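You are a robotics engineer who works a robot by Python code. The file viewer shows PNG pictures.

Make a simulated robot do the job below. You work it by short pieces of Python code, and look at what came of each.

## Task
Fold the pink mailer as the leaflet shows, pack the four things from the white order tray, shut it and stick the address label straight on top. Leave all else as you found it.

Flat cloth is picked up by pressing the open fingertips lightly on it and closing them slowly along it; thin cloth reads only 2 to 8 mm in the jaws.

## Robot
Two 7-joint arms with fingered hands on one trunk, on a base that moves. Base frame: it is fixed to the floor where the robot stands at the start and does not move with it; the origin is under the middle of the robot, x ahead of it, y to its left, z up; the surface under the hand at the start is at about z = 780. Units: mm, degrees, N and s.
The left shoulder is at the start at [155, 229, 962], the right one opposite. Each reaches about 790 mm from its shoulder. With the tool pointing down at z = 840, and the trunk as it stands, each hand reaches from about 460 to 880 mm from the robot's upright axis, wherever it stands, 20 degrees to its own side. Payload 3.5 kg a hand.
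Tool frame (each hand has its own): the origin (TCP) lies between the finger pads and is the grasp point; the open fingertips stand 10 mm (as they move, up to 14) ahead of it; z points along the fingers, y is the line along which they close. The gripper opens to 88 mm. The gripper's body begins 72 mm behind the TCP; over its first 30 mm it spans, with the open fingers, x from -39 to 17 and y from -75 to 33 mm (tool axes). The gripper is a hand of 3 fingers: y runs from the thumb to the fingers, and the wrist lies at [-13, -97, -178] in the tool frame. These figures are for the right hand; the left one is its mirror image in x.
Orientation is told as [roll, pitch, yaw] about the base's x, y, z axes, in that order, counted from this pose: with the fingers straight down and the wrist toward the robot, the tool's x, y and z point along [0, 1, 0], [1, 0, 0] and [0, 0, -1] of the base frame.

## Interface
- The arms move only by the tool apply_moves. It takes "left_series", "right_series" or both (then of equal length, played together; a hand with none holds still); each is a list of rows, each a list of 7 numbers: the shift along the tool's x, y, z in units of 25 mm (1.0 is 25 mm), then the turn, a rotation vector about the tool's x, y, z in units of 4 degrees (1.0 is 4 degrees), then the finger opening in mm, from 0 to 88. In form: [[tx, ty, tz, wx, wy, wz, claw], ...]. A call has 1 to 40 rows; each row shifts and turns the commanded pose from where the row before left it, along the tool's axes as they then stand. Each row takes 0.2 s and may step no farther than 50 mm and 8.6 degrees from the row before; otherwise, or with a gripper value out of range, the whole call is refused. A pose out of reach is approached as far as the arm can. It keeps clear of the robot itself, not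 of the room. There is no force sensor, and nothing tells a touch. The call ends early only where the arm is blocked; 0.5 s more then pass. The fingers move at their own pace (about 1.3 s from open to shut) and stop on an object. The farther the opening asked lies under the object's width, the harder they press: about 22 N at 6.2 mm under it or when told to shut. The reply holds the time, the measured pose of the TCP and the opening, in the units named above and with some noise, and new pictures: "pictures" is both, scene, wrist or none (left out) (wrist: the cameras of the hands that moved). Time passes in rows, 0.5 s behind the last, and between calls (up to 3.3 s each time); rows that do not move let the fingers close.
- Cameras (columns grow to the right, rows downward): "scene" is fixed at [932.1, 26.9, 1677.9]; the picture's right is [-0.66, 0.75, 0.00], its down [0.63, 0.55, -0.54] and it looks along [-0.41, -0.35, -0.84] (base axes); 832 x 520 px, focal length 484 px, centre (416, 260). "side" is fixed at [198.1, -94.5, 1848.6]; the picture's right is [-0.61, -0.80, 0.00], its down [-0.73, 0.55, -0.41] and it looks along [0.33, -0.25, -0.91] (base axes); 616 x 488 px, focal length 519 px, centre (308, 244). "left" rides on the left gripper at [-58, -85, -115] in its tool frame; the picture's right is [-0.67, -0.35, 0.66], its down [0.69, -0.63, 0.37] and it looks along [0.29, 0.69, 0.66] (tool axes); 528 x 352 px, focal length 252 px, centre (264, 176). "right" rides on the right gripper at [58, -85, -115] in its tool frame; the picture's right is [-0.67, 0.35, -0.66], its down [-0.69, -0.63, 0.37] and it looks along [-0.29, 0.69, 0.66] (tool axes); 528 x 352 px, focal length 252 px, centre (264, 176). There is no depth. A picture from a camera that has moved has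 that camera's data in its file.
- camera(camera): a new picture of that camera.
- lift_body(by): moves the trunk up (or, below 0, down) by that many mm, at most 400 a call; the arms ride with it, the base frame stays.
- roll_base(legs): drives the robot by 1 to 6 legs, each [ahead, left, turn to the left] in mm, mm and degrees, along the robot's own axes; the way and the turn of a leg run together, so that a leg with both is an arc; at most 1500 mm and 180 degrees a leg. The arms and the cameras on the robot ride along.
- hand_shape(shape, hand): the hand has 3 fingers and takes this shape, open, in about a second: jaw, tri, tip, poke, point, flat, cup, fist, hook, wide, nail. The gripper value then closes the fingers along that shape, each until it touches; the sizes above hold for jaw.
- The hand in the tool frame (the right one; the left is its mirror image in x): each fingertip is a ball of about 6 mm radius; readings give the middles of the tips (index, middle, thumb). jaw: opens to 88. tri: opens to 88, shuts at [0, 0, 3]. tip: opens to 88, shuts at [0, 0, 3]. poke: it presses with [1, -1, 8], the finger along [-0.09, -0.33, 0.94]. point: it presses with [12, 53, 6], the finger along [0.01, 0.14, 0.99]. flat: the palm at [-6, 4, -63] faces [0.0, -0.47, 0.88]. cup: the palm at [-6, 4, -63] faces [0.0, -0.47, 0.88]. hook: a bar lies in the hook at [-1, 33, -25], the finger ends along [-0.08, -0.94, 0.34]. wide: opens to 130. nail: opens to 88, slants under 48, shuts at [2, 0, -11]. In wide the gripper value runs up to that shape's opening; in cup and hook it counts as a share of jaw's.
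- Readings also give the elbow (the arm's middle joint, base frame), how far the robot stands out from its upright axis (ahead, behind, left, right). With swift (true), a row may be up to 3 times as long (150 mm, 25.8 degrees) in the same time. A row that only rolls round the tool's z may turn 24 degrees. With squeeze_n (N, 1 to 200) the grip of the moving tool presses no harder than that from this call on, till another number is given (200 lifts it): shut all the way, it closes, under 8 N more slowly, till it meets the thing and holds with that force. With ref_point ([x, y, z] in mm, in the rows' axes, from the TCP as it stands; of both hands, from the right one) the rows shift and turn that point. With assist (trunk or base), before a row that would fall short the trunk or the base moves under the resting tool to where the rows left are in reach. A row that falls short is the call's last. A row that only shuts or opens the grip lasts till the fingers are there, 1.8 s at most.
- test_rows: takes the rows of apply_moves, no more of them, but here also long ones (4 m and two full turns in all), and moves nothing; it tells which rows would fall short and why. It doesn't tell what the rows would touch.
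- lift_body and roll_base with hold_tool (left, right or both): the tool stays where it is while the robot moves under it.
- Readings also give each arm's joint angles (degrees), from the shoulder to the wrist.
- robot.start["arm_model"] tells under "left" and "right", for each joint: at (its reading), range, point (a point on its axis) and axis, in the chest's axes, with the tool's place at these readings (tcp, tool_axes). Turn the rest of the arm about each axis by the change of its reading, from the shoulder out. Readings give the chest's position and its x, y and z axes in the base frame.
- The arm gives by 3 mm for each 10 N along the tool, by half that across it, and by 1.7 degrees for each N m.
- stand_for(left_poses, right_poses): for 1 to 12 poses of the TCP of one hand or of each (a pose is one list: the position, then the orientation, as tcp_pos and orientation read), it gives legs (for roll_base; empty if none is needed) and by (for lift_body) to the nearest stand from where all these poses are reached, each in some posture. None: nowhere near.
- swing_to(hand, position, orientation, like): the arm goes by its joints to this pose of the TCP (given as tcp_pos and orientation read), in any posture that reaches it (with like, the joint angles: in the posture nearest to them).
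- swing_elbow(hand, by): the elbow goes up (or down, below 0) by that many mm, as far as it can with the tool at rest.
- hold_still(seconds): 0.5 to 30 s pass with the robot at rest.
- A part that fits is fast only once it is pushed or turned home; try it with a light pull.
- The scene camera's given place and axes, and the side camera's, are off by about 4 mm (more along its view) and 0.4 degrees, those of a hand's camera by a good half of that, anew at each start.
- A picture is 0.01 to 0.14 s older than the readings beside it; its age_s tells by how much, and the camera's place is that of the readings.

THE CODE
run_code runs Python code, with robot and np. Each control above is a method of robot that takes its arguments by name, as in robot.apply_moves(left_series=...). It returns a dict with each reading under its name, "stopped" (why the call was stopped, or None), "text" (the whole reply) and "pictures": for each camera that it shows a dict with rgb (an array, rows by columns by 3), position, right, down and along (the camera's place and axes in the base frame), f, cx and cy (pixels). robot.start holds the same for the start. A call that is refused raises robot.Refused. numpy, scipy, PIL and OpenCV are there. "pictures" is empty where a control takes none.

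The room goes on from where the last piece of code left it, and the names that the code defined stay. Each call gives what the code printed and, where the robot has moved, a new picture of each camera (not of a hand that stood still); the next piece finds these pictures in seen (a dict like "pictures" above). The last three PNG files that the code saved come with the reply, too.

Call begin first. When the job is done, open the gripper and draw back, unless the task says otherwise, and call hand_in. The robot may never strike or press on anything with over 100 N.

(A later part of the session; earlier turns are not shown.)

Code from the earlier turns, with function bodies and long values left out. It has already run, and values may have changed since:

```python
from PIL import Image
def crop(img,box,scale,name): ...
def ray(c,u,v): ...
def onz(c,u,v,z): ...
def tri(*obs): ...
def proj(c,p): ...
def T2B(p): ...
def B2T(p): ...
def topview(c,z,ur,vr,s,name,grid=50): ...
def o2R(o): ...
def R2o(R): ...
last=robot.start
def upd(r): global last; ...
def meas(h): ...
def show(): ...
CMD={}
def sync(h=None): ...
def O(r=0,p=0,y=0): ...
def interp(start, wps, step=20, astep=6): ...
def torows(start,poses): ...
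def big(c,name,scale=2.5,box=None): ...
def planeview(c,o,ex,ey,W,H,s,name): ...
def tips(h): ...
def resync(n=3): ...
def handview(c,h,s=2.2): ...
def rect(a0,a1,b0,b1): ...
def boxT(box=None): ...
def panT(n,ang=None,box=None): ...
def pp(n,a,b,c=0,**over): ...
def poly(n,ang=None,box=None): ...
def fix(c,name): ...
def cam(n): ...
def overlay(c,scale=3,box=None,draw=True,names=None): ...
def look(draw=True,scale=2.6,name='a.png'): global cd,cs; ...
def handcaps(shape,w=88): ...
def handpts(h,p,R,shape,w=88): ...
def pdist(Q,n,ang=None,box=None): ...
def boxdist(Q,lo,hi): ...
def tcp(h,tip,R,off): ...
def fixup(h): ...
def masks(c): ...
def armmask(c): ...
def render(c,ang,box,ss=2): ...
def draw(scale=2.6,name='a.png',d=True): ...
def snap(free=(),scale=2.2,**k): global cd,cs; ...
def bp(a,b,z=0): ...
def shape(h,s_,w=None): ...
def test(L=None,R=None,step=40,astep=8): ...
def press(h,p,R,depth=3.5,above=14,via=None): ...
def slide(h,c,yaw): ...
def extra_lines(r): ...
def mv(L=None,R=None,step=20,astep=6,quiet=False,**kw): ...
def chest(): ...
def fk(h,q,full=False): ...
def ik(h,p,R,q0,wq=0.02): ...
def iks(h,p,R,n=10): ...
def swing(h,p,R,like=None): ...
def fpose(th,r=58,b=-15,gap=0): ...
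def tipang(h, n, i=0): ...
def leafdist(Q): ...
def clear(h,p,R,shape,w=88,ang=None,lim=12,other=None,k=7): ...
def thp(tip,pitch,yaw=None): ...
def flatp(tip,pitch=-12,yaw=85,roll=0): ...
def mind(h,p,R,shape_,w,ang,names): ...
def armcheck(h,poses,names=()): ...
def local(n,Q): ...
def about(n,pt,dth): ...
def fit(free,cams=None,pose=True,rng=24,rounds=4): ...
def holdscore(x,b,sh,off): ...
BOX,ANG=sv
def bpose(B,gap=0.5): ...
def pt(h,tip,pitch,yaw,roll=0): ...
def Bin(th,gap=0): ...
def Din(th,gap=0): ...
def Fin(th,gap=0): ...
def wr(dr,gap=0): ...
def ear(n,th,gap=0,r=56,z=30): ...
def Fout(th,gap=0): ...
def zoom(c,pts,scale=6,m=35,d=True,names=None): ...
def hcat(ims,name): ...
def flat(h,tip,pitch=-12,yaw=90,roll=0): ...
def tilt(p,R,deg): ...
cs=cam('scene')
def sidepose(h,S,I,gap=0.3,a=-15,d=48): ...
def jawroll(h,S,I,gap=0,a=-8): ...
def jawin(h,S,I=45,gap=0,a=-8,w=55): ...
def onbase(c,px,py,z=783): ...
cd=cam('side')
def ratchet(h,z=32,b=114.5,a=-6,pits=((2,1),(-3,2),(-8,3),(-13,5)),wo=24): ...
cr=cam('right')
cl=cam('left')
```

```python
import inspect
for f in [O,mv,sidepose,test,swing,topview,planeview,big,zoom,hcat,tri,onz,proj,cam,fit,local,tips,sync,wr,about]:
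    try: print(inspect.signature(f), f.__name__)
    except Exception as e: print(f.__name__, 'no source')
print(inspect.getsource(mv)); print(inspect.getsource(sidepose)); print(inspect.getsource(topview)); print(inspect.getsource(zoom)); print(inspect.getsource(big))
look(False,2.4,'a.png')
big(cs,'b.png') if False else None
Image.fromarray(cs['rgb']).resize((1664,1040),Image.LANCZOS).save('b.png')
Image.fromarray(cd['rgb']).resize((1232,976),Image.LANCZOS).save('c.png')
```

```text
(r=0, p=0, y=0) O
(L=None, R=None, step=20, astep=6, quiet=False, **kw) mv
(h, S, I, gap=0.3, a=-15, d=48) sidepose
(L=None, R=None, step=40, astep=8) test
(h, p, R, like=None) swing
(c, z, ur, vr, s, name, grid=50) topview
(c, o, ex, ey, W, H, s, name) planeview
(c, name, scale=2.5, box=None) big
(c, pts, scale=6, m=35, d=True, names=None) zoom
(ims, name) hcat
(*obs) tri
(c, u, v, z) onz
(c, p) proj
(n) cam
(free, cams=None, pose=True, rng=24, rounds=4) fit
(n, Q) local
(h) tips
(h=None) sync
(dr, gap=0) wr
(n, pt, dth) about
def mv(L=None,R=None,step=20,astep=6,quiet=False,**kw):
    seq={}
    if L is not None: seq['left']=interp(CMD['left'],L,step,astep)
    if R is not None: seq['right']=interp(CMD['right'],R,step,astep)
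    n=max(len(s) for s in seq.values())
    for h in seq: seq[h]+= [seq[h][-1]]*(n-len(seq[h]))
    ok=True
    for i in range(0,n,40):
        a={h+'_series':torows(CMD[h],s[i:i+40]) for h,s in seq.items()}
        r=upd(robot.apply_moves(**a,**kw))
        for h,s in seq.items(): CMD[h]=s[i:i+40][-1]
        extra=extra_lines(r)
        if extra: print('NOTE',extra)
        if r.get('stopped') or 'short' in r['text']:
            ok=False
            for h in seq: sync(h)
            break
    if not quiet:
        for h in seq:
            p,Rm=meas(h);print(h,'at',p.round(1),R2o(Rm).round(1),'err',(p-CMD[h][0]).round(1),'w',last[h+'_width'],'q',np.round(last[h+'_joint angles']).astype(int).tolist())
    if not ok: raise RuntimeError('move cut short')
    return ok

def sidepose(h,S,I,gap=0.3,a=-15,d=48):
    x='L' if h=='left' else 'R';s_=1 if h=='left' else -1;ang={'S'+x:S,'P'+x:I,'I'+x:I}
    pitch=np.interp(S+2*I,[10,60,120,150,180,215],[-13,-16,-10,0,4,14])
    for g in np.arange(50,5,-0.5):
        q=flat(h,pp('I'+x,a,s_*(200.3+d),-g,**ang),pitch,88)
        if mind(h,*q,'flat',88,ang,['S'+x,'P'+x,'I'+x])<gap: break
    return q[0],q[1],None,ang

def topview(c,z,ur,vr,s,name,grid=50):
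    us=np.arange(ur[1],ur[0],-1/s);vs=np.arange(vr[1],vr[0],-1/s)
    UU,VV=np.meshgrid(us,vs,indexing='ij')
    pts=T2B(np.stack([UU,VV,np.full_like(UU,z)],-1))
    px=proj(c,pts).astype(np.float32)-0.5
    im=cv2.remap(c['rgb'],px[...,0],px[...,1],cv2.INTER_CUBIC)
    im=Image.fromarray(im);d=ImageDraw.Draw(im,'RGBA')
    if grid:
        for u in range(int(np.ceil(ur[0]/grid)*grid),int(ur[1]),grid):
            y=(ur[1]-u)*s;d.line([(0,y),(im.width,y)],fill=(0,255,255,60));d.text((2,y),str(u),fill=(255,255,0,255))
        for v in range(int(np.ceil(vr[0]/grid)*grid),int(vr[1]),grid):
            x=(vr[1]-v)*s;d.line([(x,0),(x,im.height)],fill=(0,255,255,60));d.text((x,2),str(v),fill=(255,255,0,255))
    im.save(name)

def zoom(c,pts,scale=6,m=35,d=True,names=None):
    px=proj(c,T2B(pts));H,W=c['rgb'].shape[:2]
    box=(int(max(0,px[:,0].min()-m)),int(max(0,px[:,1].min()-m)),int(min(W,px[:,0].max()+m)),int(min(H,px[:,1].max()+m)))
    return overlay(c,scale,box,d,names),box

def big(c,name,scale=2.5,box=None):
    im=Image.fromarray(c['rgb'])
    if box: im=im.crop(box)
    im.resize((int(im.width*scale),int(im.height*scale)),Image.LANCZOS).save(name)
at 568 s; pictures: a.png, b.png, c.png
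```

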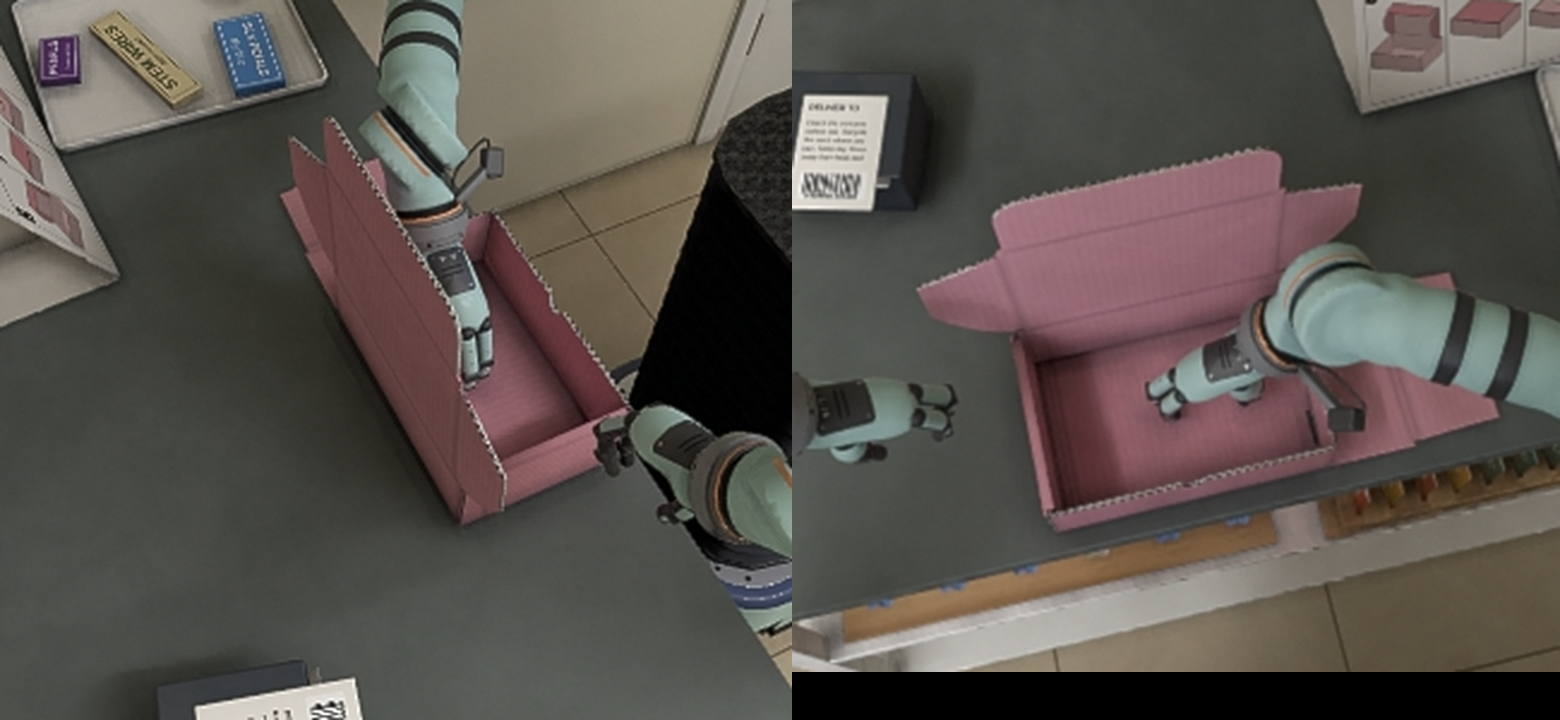

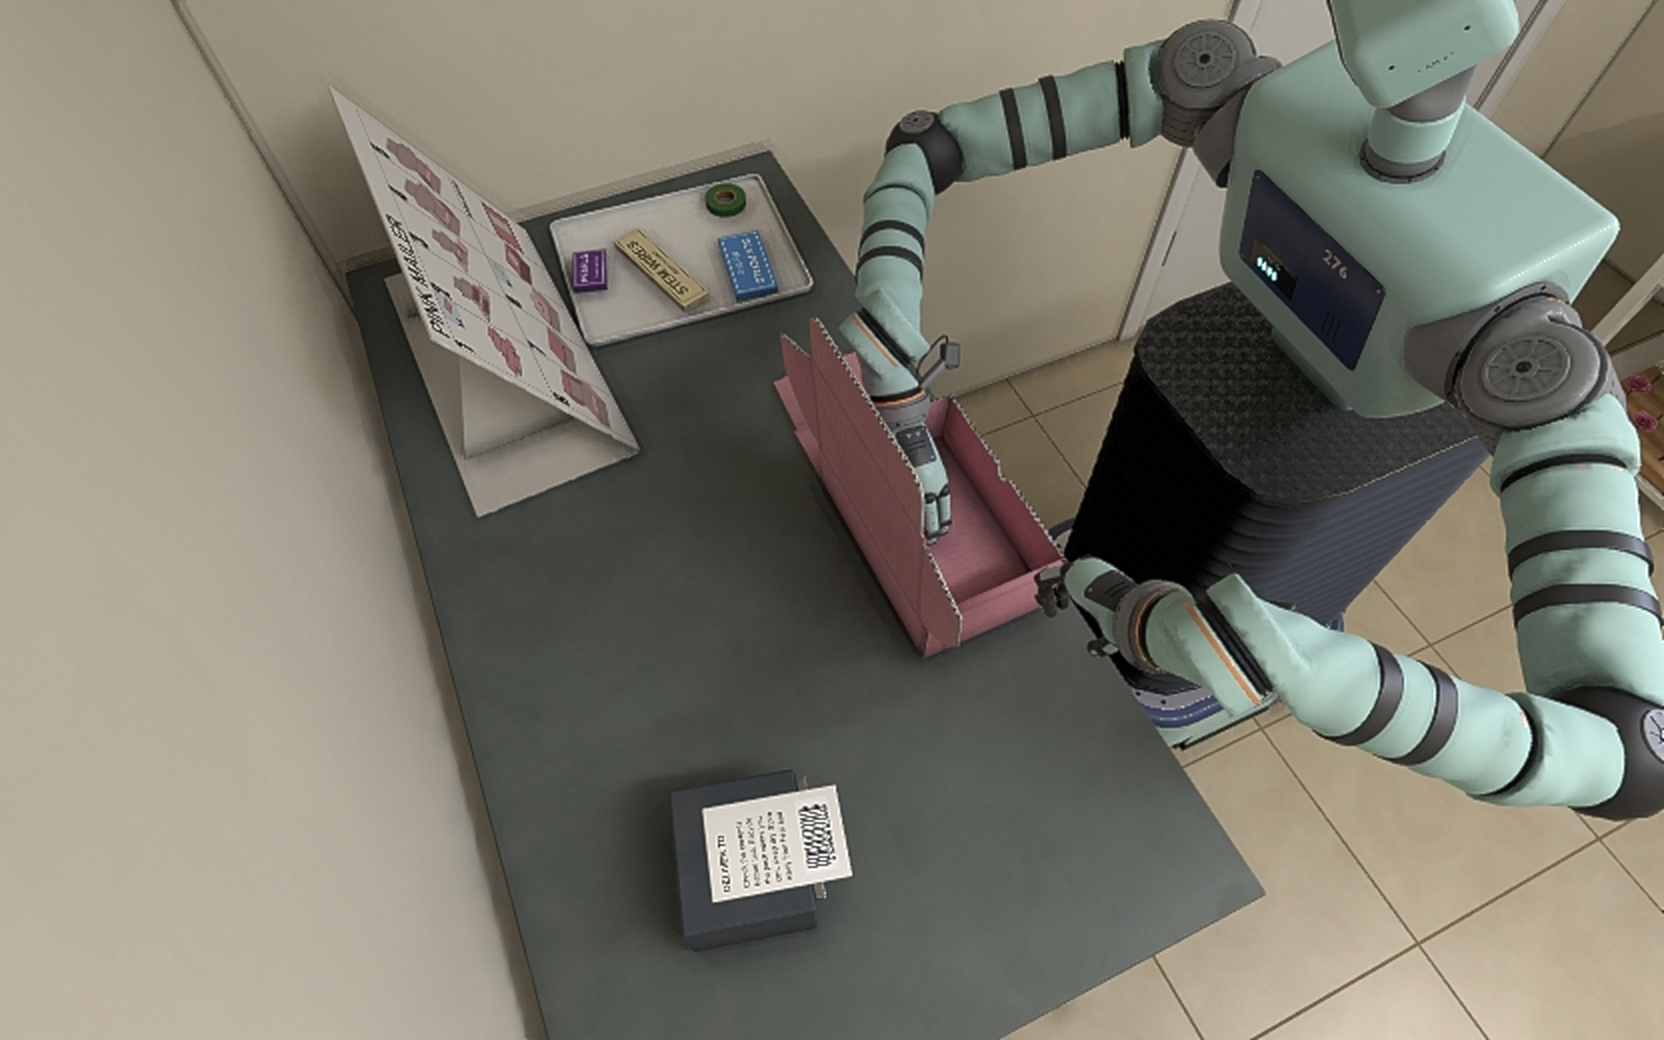

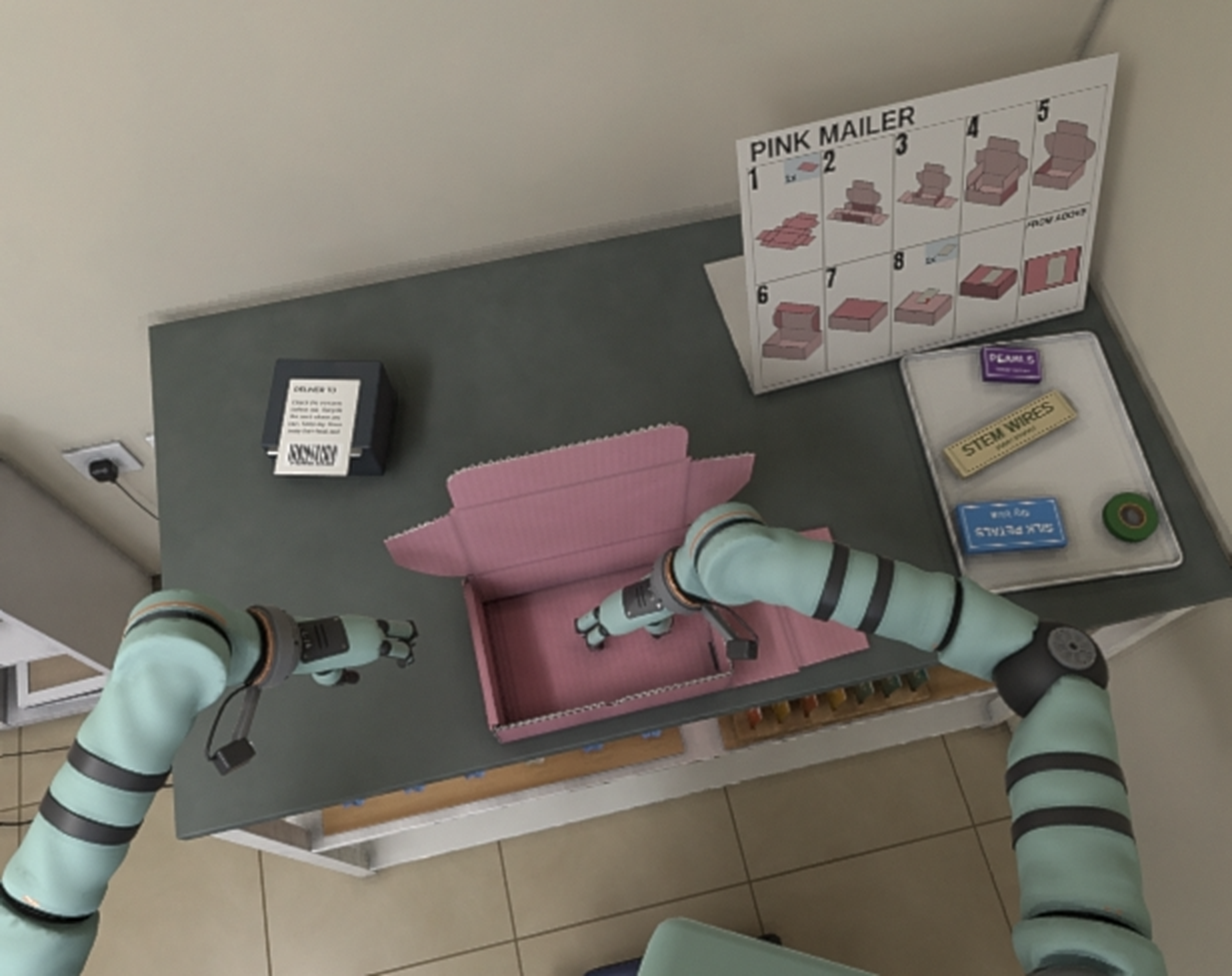

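```python
p,R,w=CMD['right']
mv(R=[(p+[0,0,25],R)],step=8,quiet=True); sync('right'); fixup('right')
p,R,w=CMD['right']
print(clear('right',p+[0,-20,110],R,'jaw',50))
tgt=np.array([490,-330,960.])
print(clear('right',tgt,O(0,-5,85),'jaw',50))
armcheck('right',[(p+[0,0,130],R),(tgt,O(0,-5,85))])
mv(R=[(p+[-10,0,140],R),(tgt,O(0,-5,85))])
snap(['FeR','BeR','F'],rng=12)
print(BOX,ANG)
pts=[pp('FeR',-78,-187),pp('BeR',78,-187),pp('F',-149,-115),pp('B',150,-115),bp(-75,-118),bp(75,-118),bp(0,-200)]
a,_=zoom(cd,np.array(pts),7,25,False);b,_=zoom(cd,np.array(pts),7,25,True);hcat([a,b],'b.png')
```

```text
right keep worst (111, 'wall', 1) elbow z [1062, 1075]
right mid worst (116, 'wall', 1) elbow z [1044, 1036]
right at [ 488.8 -332.7  957.2] [-0.1 -4.5 85. ] err [-1.2 -2.7 -2.8] w 48.8 q [72, 84, -42, 96, 155, -91, -29]
fit 5383 {'u': 512.5, 'v': -45.0, 'yaw': 1.0, 'FeR': 76.0, 'BeR': 82.0, 'F': 87.0}
{'c': array([512.46666667, -45.        , 783.        ]), 'yaw': np.float64(1.0333333333333337)} {'base': 0.0, 'F': np.float64(87.0), 'B': np.float64(87.09999999999997), 'lid': np.float64(-1.0066666666666662), 'tuck': np.float64(5.666666666666666), 'FeL': 93, 'BeL': 93, 'DL': np.float64(0.5000000000000004), 'SL': 90, 'PL': 90, 'IL': 90, 'FeR': np.float64(76.0), 'BeR': np.float64(82.0), 'DR': np.float64(-6.0), 'SR': 0.0, 'PR': 0.0, 'IR': 0.0}
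at 574 s; pictures: scene, right, side, a.png, b.png
```

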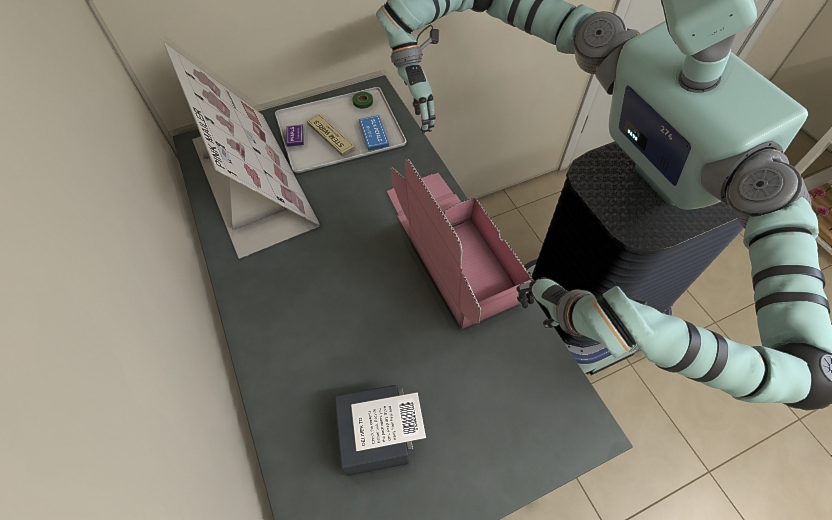

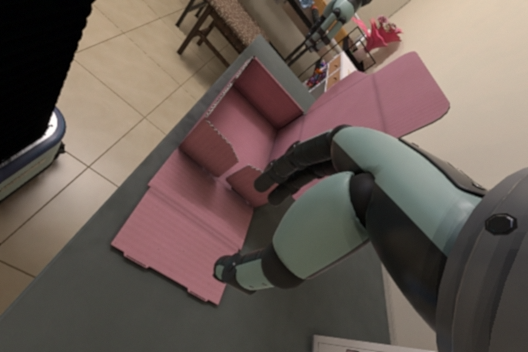

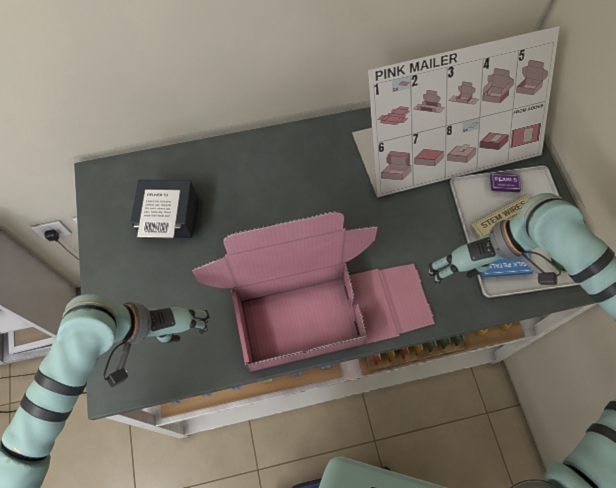

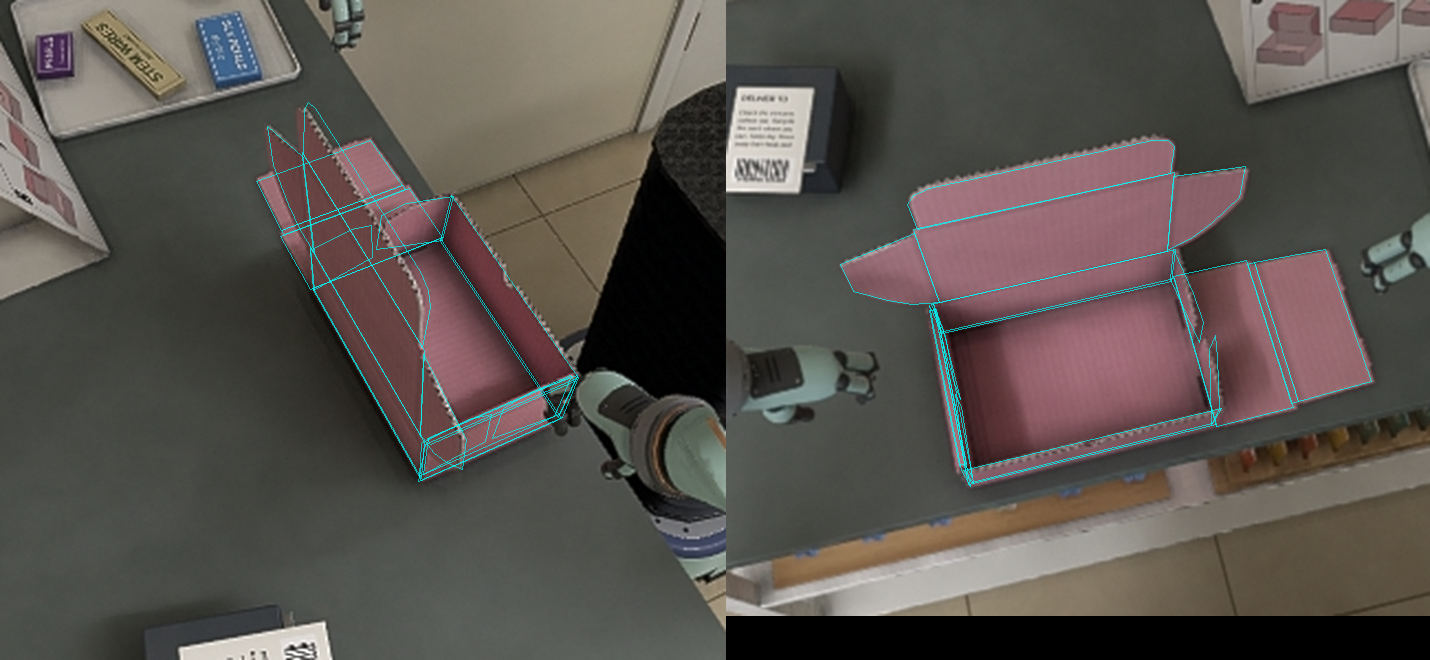

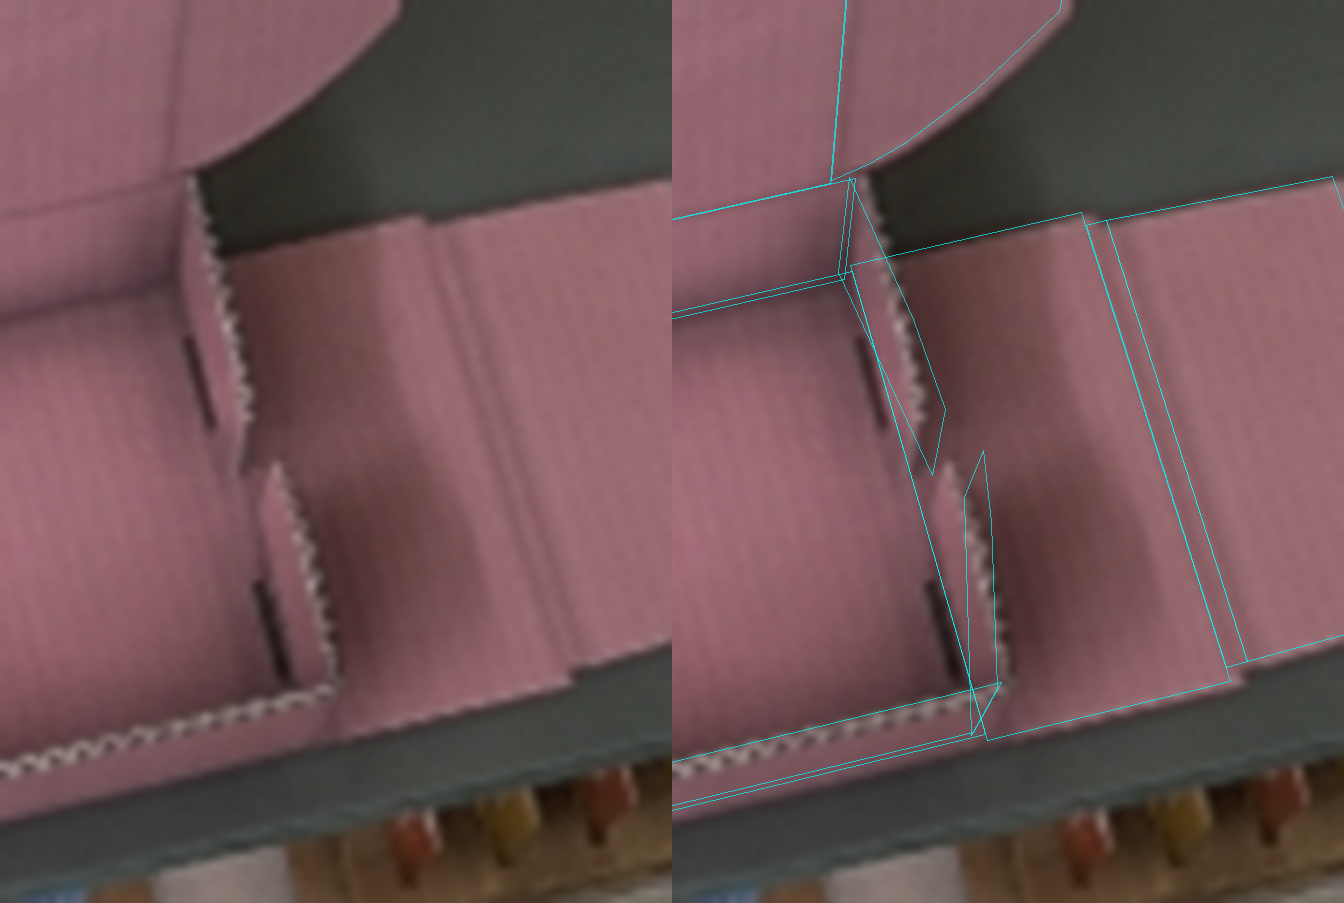

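```python
ANG['FeR']=86;ANG['BeR']=91
pg=pp('F',-127,25,-1.5);Rg=O(0,0,BOX['yaw'])
print(pg,clear('left',pg,Rg,'jaw',30))
print(clear('left',pg+[0,0,70],Rg,'jaw',30))
print(test(L=[(np.array([450,60,960.]),O(0,0,-30)),(pg+[0,0,70],Rg),(pg,Rg),(pg+[0,95,0],Rg)]))
armcheck('left',[(np.array([450,60,960.]),O(0,0,-30)),(pg+[0,0,70],Rg),(pg,Rg),(pg+[0,95,0],Rg)])
print(last['text'])
```

```text
[434.3069843  -21.40570176 833.42873581] 

16 rows: ['every row is in reach']
True
left keep worst (185, 'table', 3) elbow z [1057, 1084, 1031, 1039]
left mid worst (185, 'table', 3) elbow z [1073, 1118, 1057, 1034]
time: 574.5
left_tcp_pos: [516.3, -62.8, 934.2]
left_orientation: [0.2, -4.6, -104.6]
left_width: 33.2
left_shape: jaw
left_fingertips: [[-5.0, 23.0, 4.4], [9.4, 23.1, 4.1], [-0.4, -24.3, 2.1]]
left_joint angles: [65.6, 73.9, -31.9, 101.3, 139.2, -87.6, -14.8]
left_elbow: [410.1, 277.9, 1031.0]
right_tcp_pos: [305.1, -506.5, 957.2]
right_orientation: [-0.1, -4.5, 60.3]
right_width: 48.8
right_shape: jaw
right_fingertips: [[5.2, 30.4, 3.0], [-10.0, 30.7, 2.8], [0.0, -31.5, 2.4]]
right_joint angles: [72.4, 83.9, -41.8, 95.6, 155.0, -91.0, -28.7]
right_elbow: [-22.6, -604.8, 1074.0]
right joints allow a turn about the tool's z of: [150.0, -20.0]
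trunk travel left (down, up): [-138.0, 316.0]
robot x, y, heading: [-48.8, -41.0, -24.5]
stands out: [575.0, 264.0, 557.0, 564.0]
chest position: [-1.3, -65.9, 1052.8]
chest axes: [[0.8761, -0.4029, -0.2647], [0.4178, 0.9085, 0.0002], [0.2404, -0.1108, 0.9643]]
at 574 s; pictures: scene, side
```

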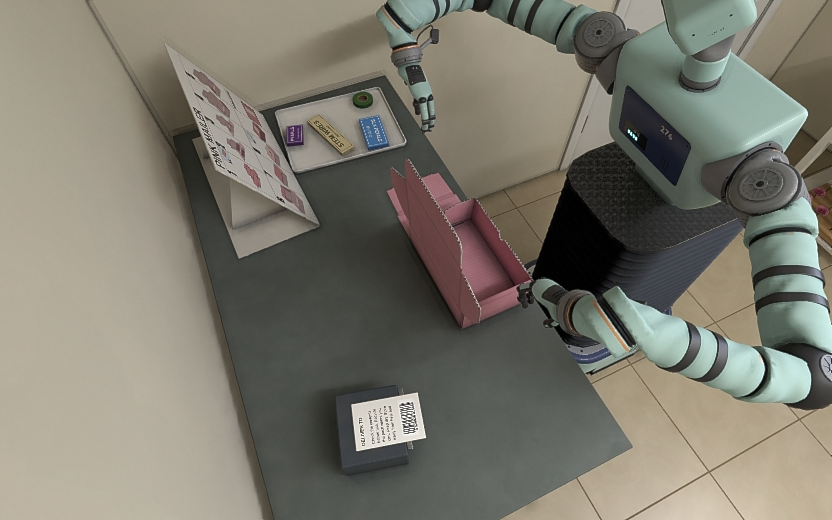

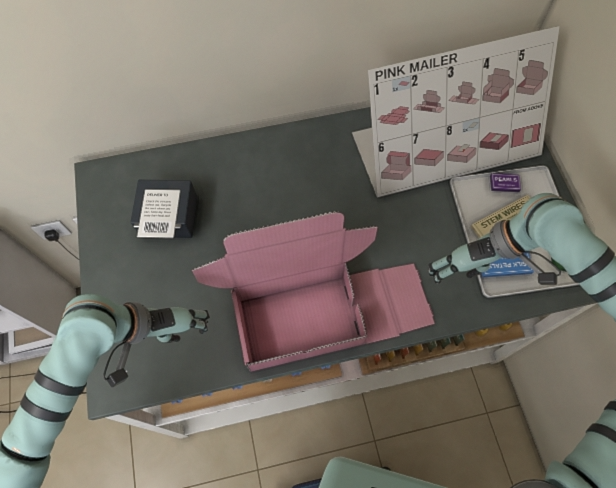

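```python
r=upd(robot.roll_base(legs=[[-8,110,0]]));print(r['stopped'],r['robot x, y, heading']);sync();fixup('left');fixup('right')
print(meas('left')[0],meas('right')[0])
path=[(np.array([450,100,960.]),O(0,0,-30),30),(pg+[0,0,70],Rg,30)]
test(L=path+[(pg,Rg),(pg+[0,95,0],Rg)])
armcheck('left',[q[:2] for q in path]+[(pg,Rg),(pg+[0,95,0],Rg)])
print(clear('left',pg+[0,0,70],Rg,'jaw',30,other=('right',*meas('right'),'jaw',50)))
mv(L=path,step=30,astep=8)
fixup('left')
mv(L=[(pg,Rg)],step=12)
mv(L=[(None,None,0)],squeeze_n=20)
print(local('F',tips('left')))
```

```text
None [-9.9, 62.2, -24.5]
[487.98531958 270.5677325  933.2       ] [ 480.75469729 -220.81082635  957.8       ]
16 rows: ['every row is in reach']
left keep worst (185, 'table', 3) elbow z [1058, 1095, 1046, 1048]
left mid worst (185, 'table', 3) elbow z [1077, 1132, 1075, 1062]

left at [435.3 -22.4 903.7] [-0.1 -0.3  1.2] err [ 1.  -1.   0.3] w 29.5 q [115, 28, -80, 109, 100, -112, 144]
left at [432.6 -21.2 834. ] [0.3 0.3 1.2] err [-1.7  0.2  0.6] w 29.5 q [107, 25, -86, 108, 90, -109, 146]
left at [432.7 -21.2 834.2] [0.3 0.3 1.2] err [-1.6  0.2  0.8] w 0.0 q [107, 25, -86, 108, 90, -109, 146]
[[-124.9   21.2   -0.5]
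 [-124.9   34.8   -1.2]
 [-125.9   25.3  -11.6]]
at 583 s; pictures: scene, right, left, side
```

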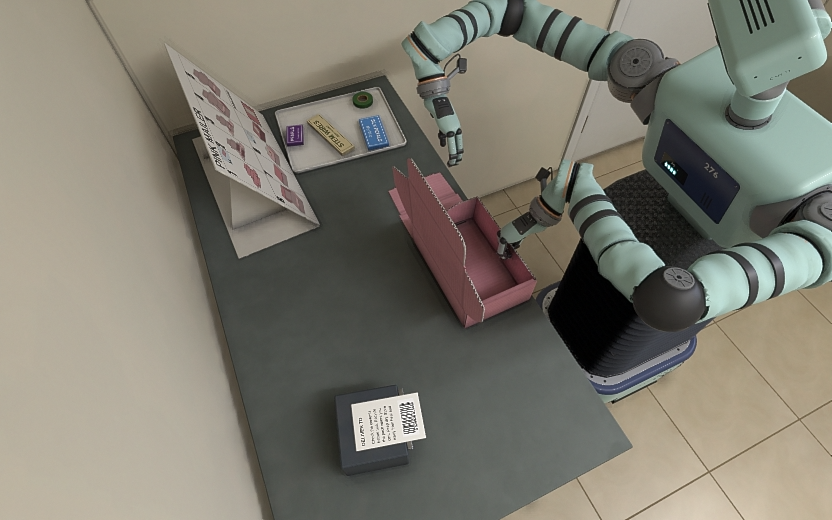

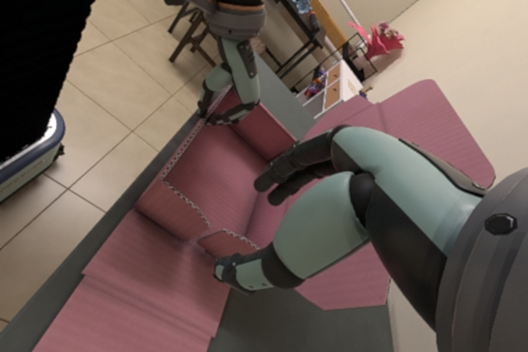

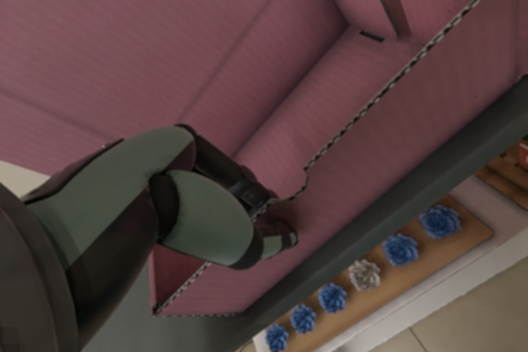

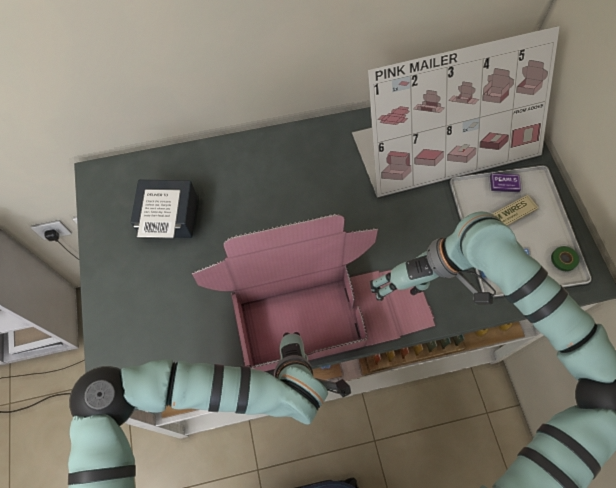

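```python
slide('left',(BOX['c'][0]+4,BOX['c'][1]+95),BOX['yaw'])
snap(['F'],rng=10)
print(local('F',tips('left')))
```

```text
left at [436.2  74.3 833.9] [0.  0.2 0.9] err [-2.1  0.7  0.5] w 0.0 q [102, 43, -86, 124, 85, -107, 142]
fit 5673 {'u': 504.7, 'v': 39.6, 'yaw': -3.3, 'F': 88.0}
[[-124.4   26.     6. ]
 [-123.3   39.9    7.3]
 [-125.1   30.2   -3.6]]
at 588 s; pictures: scene, left, side, a.png
```

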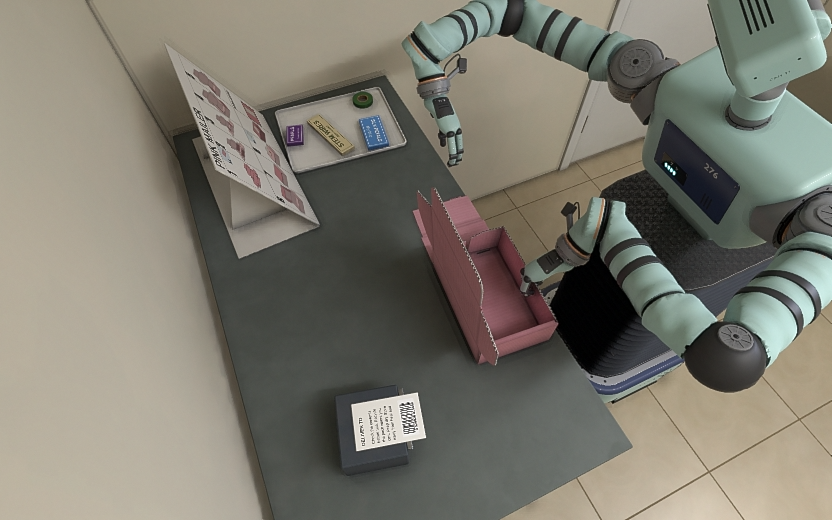

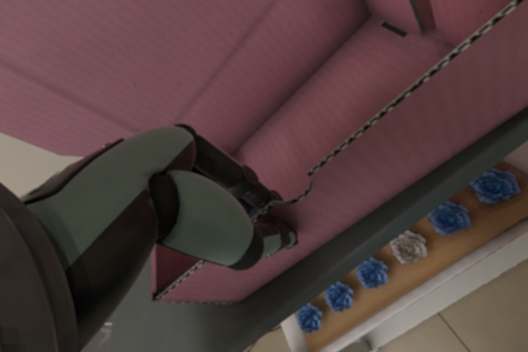

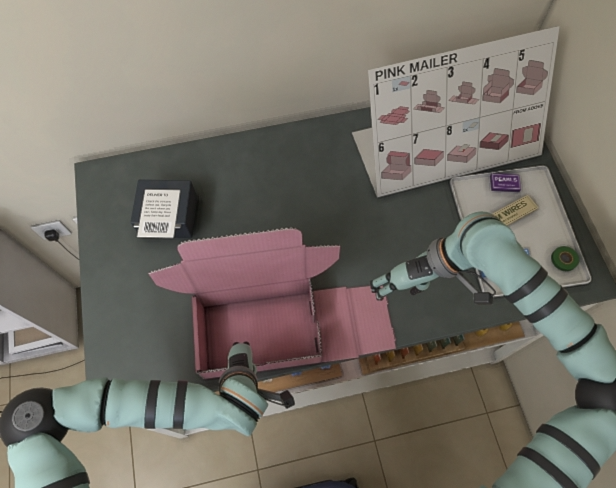

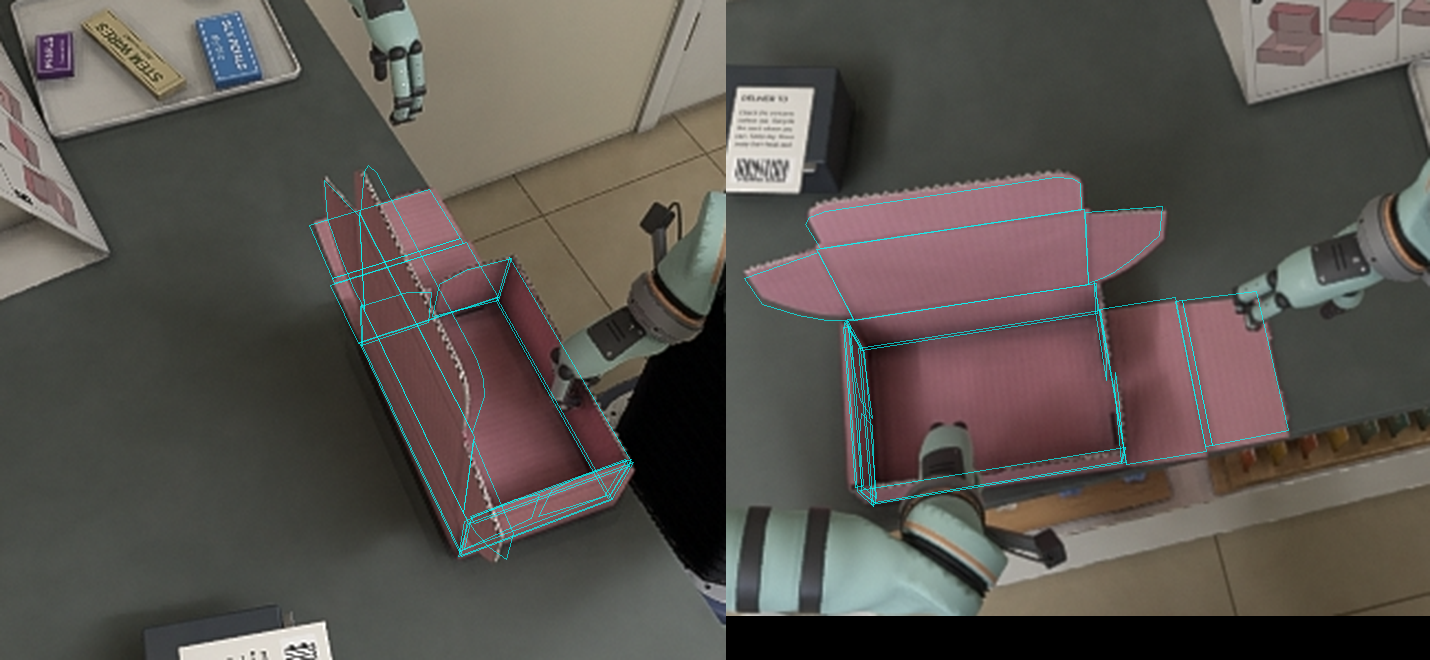

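```python
slide('left',(512,46),2.5)
mv(L=[(None,None,30)],quiet=True)
upd(robot.hold_still(seconds=0.5))
snap(['F'],rng=8)
print(local('F',tips('left')))
```

```text
left at [440.4  73.9 835. ] [0.4 0.4 6.5] err [-2.1  0.7  1.6] w 0.0 q [104, 41, -87, 122, 89, -110, 148]
fit 5152 {'u': 514.1, 'v': 47.1, 'yaw': 0.6, 'F': 85.3}
[[-123.8   23.3   24.8]
 [-124.1   38.3   23.8]
 [-128.3   24.3  -17.4]]
at 591 s; pictures: scene, left, side, a.png
```

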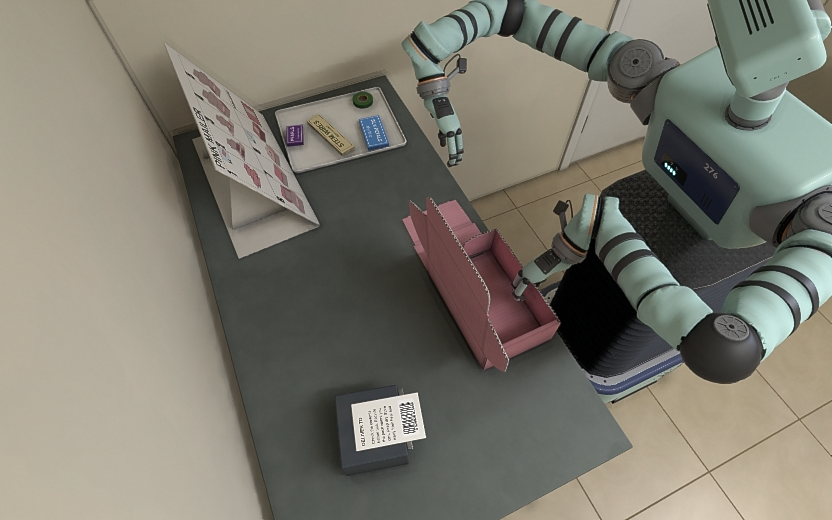

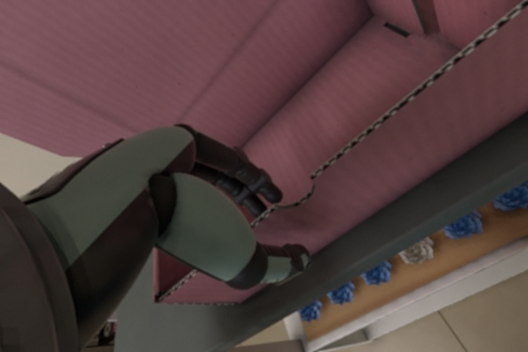

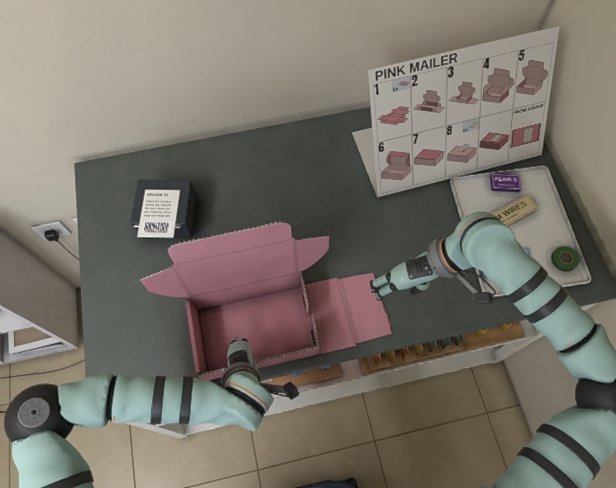

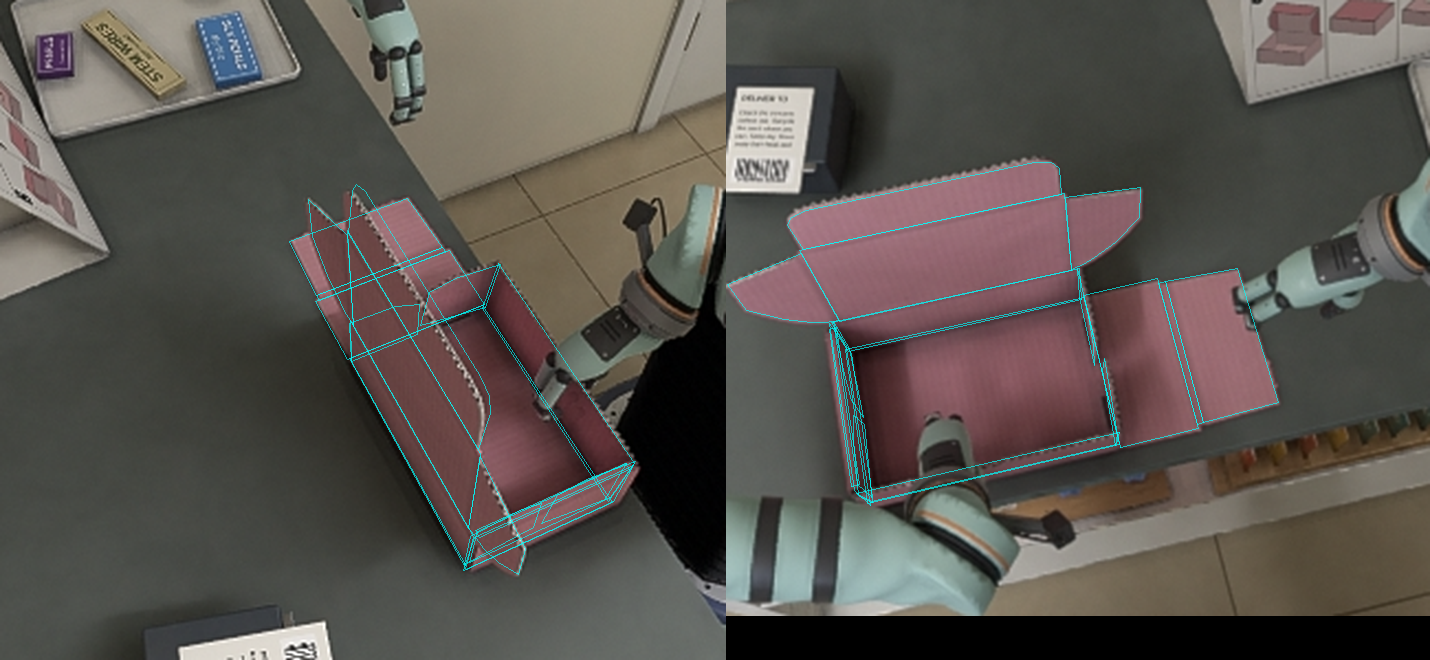

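```python
ANG['F']=86.5
pg=pp('F',-127,25,1.5);Rg=O(0,0,BOX['yaw'])
mv(L=[(pg,Rg)],step=5,quiet=True)
mv(L=[(None,None,0)],squeeze_n=20)
print(local('F',tips('left')))
shape('right','point')
fixup('right')
oth=('left',*meas('left'),'jaw',0)
poses=[ear('FeR',86,gap=20)]+[ear('FeR',t) for t in (86,100,112,123)]
for t,q in zip((86,86,100,112,123),poses): print(t,q[0].round(),clear('right',*q,'point',88,ang={'FeR':t},other=oth))
up=(poses[0][0]+[0,-10,90],poses[0][1])
test(R=[up]+poses)
armcheck('right',[up]+poses)
```

```text
left at [436.2  72.8 834.3] [0.1 0.2 0.5] err [-2.5  1.5  0.7] w 0.0 q [102, 43, -85, 124, 85, -107, 142]
[[-124.4   22.7   -0.3]
 [-125.    35.8    1.6]
 [-125.3   26.   -10.3]]
86 [ 506. -153.  802.] 
86 [ 508. -133.  802.] FeR/idx2:-0.0 FeR/idx1:3.9
100 [ 511. -119.  802.] FeR/idx2:0.0 FeR/idx1:4.1
112 [ 512. -106.  802.] FeR/idx2:0.0 FeR/idx1:4.1
123 [511. -95. 802.] FeR/idx2:-0.0 BeR/mid0:2.7 BeR/mid1:3.7 FeR/idx1:4.0
10 rows: ['every row is in reach']
right keep worst (112, 'tray', 1) elbow z [1015, 968, 965, 963, 962, 960]
right mid worst (92, 'table', 5) elbow z [988, 926, 916, 913, 911, 910]
at 595 s; pictures: scene, right, left, side
```

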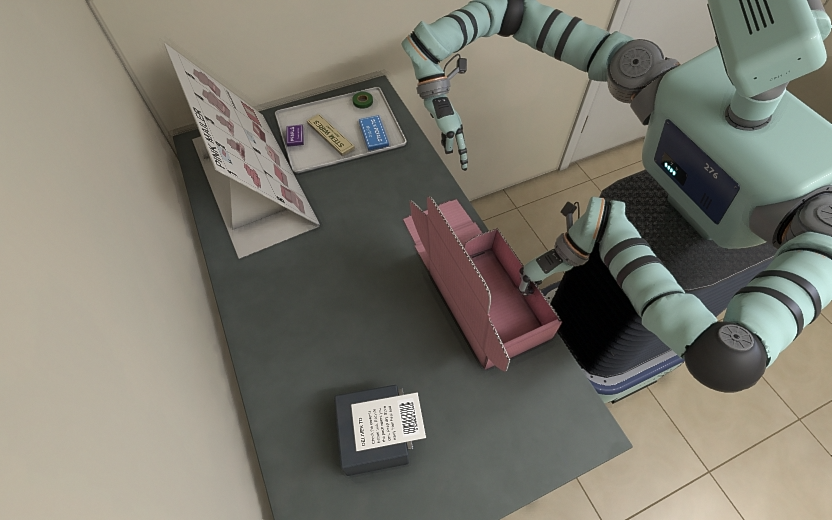

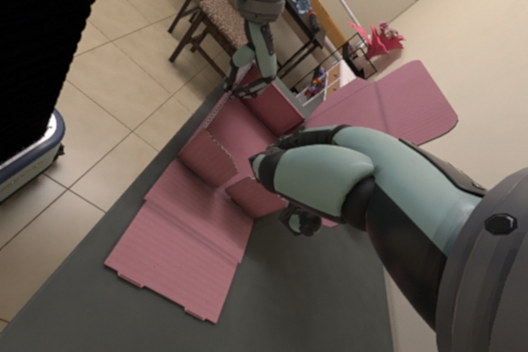

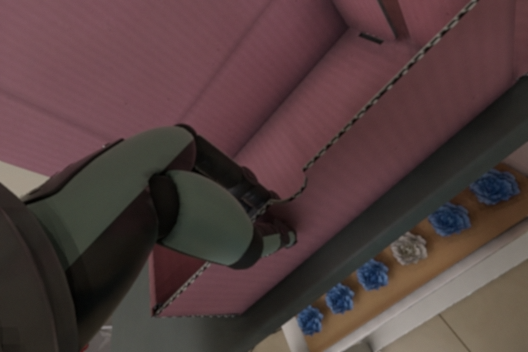

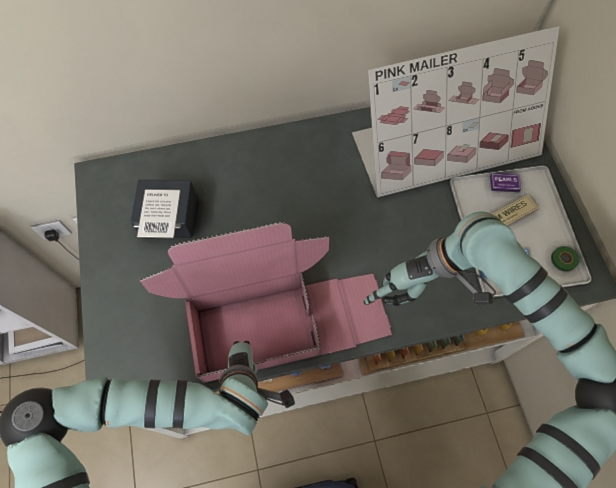

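```python
mv(R=[up],step=25,quiet=True);fixup('right')
mv(R=[poses[0]],step=15,quiet=True)
mv(R=poses[1:],step=6)
upd(robot.hold_still(seconds=1))
c1=cam('side')
mv(R=[poses[2],poses[0],up],step=15,quiet=True)
snap(['F'],rng=6)
pts=[pp('FeR',-78,-187),pp('BeR',78,-187),pp('F',-149,-115),pp('B',150,-115),bp(-75,-118),bp(75,-118),bp(0,-160)]
a,_=zoom(c1,np.array(pts),7,25,False);b,_=zoom(cd,np.array(pts),7,25,False);hcat([a,b],'b.png')
```

```text
right at [513.  -95.7 801.8] [  0.1 -12.2 100. ] err [ 2.4 -0.6 -0.3] w 80.6 q [67, 54, -48, 82, 142, -84, -47]
fit 5058 {'u': 510.9, 'v': 47.9, 'yaw': -0.2, 'F': 86.0}
at 606 s; pictures: scene, right, side, a.png, b.png
```

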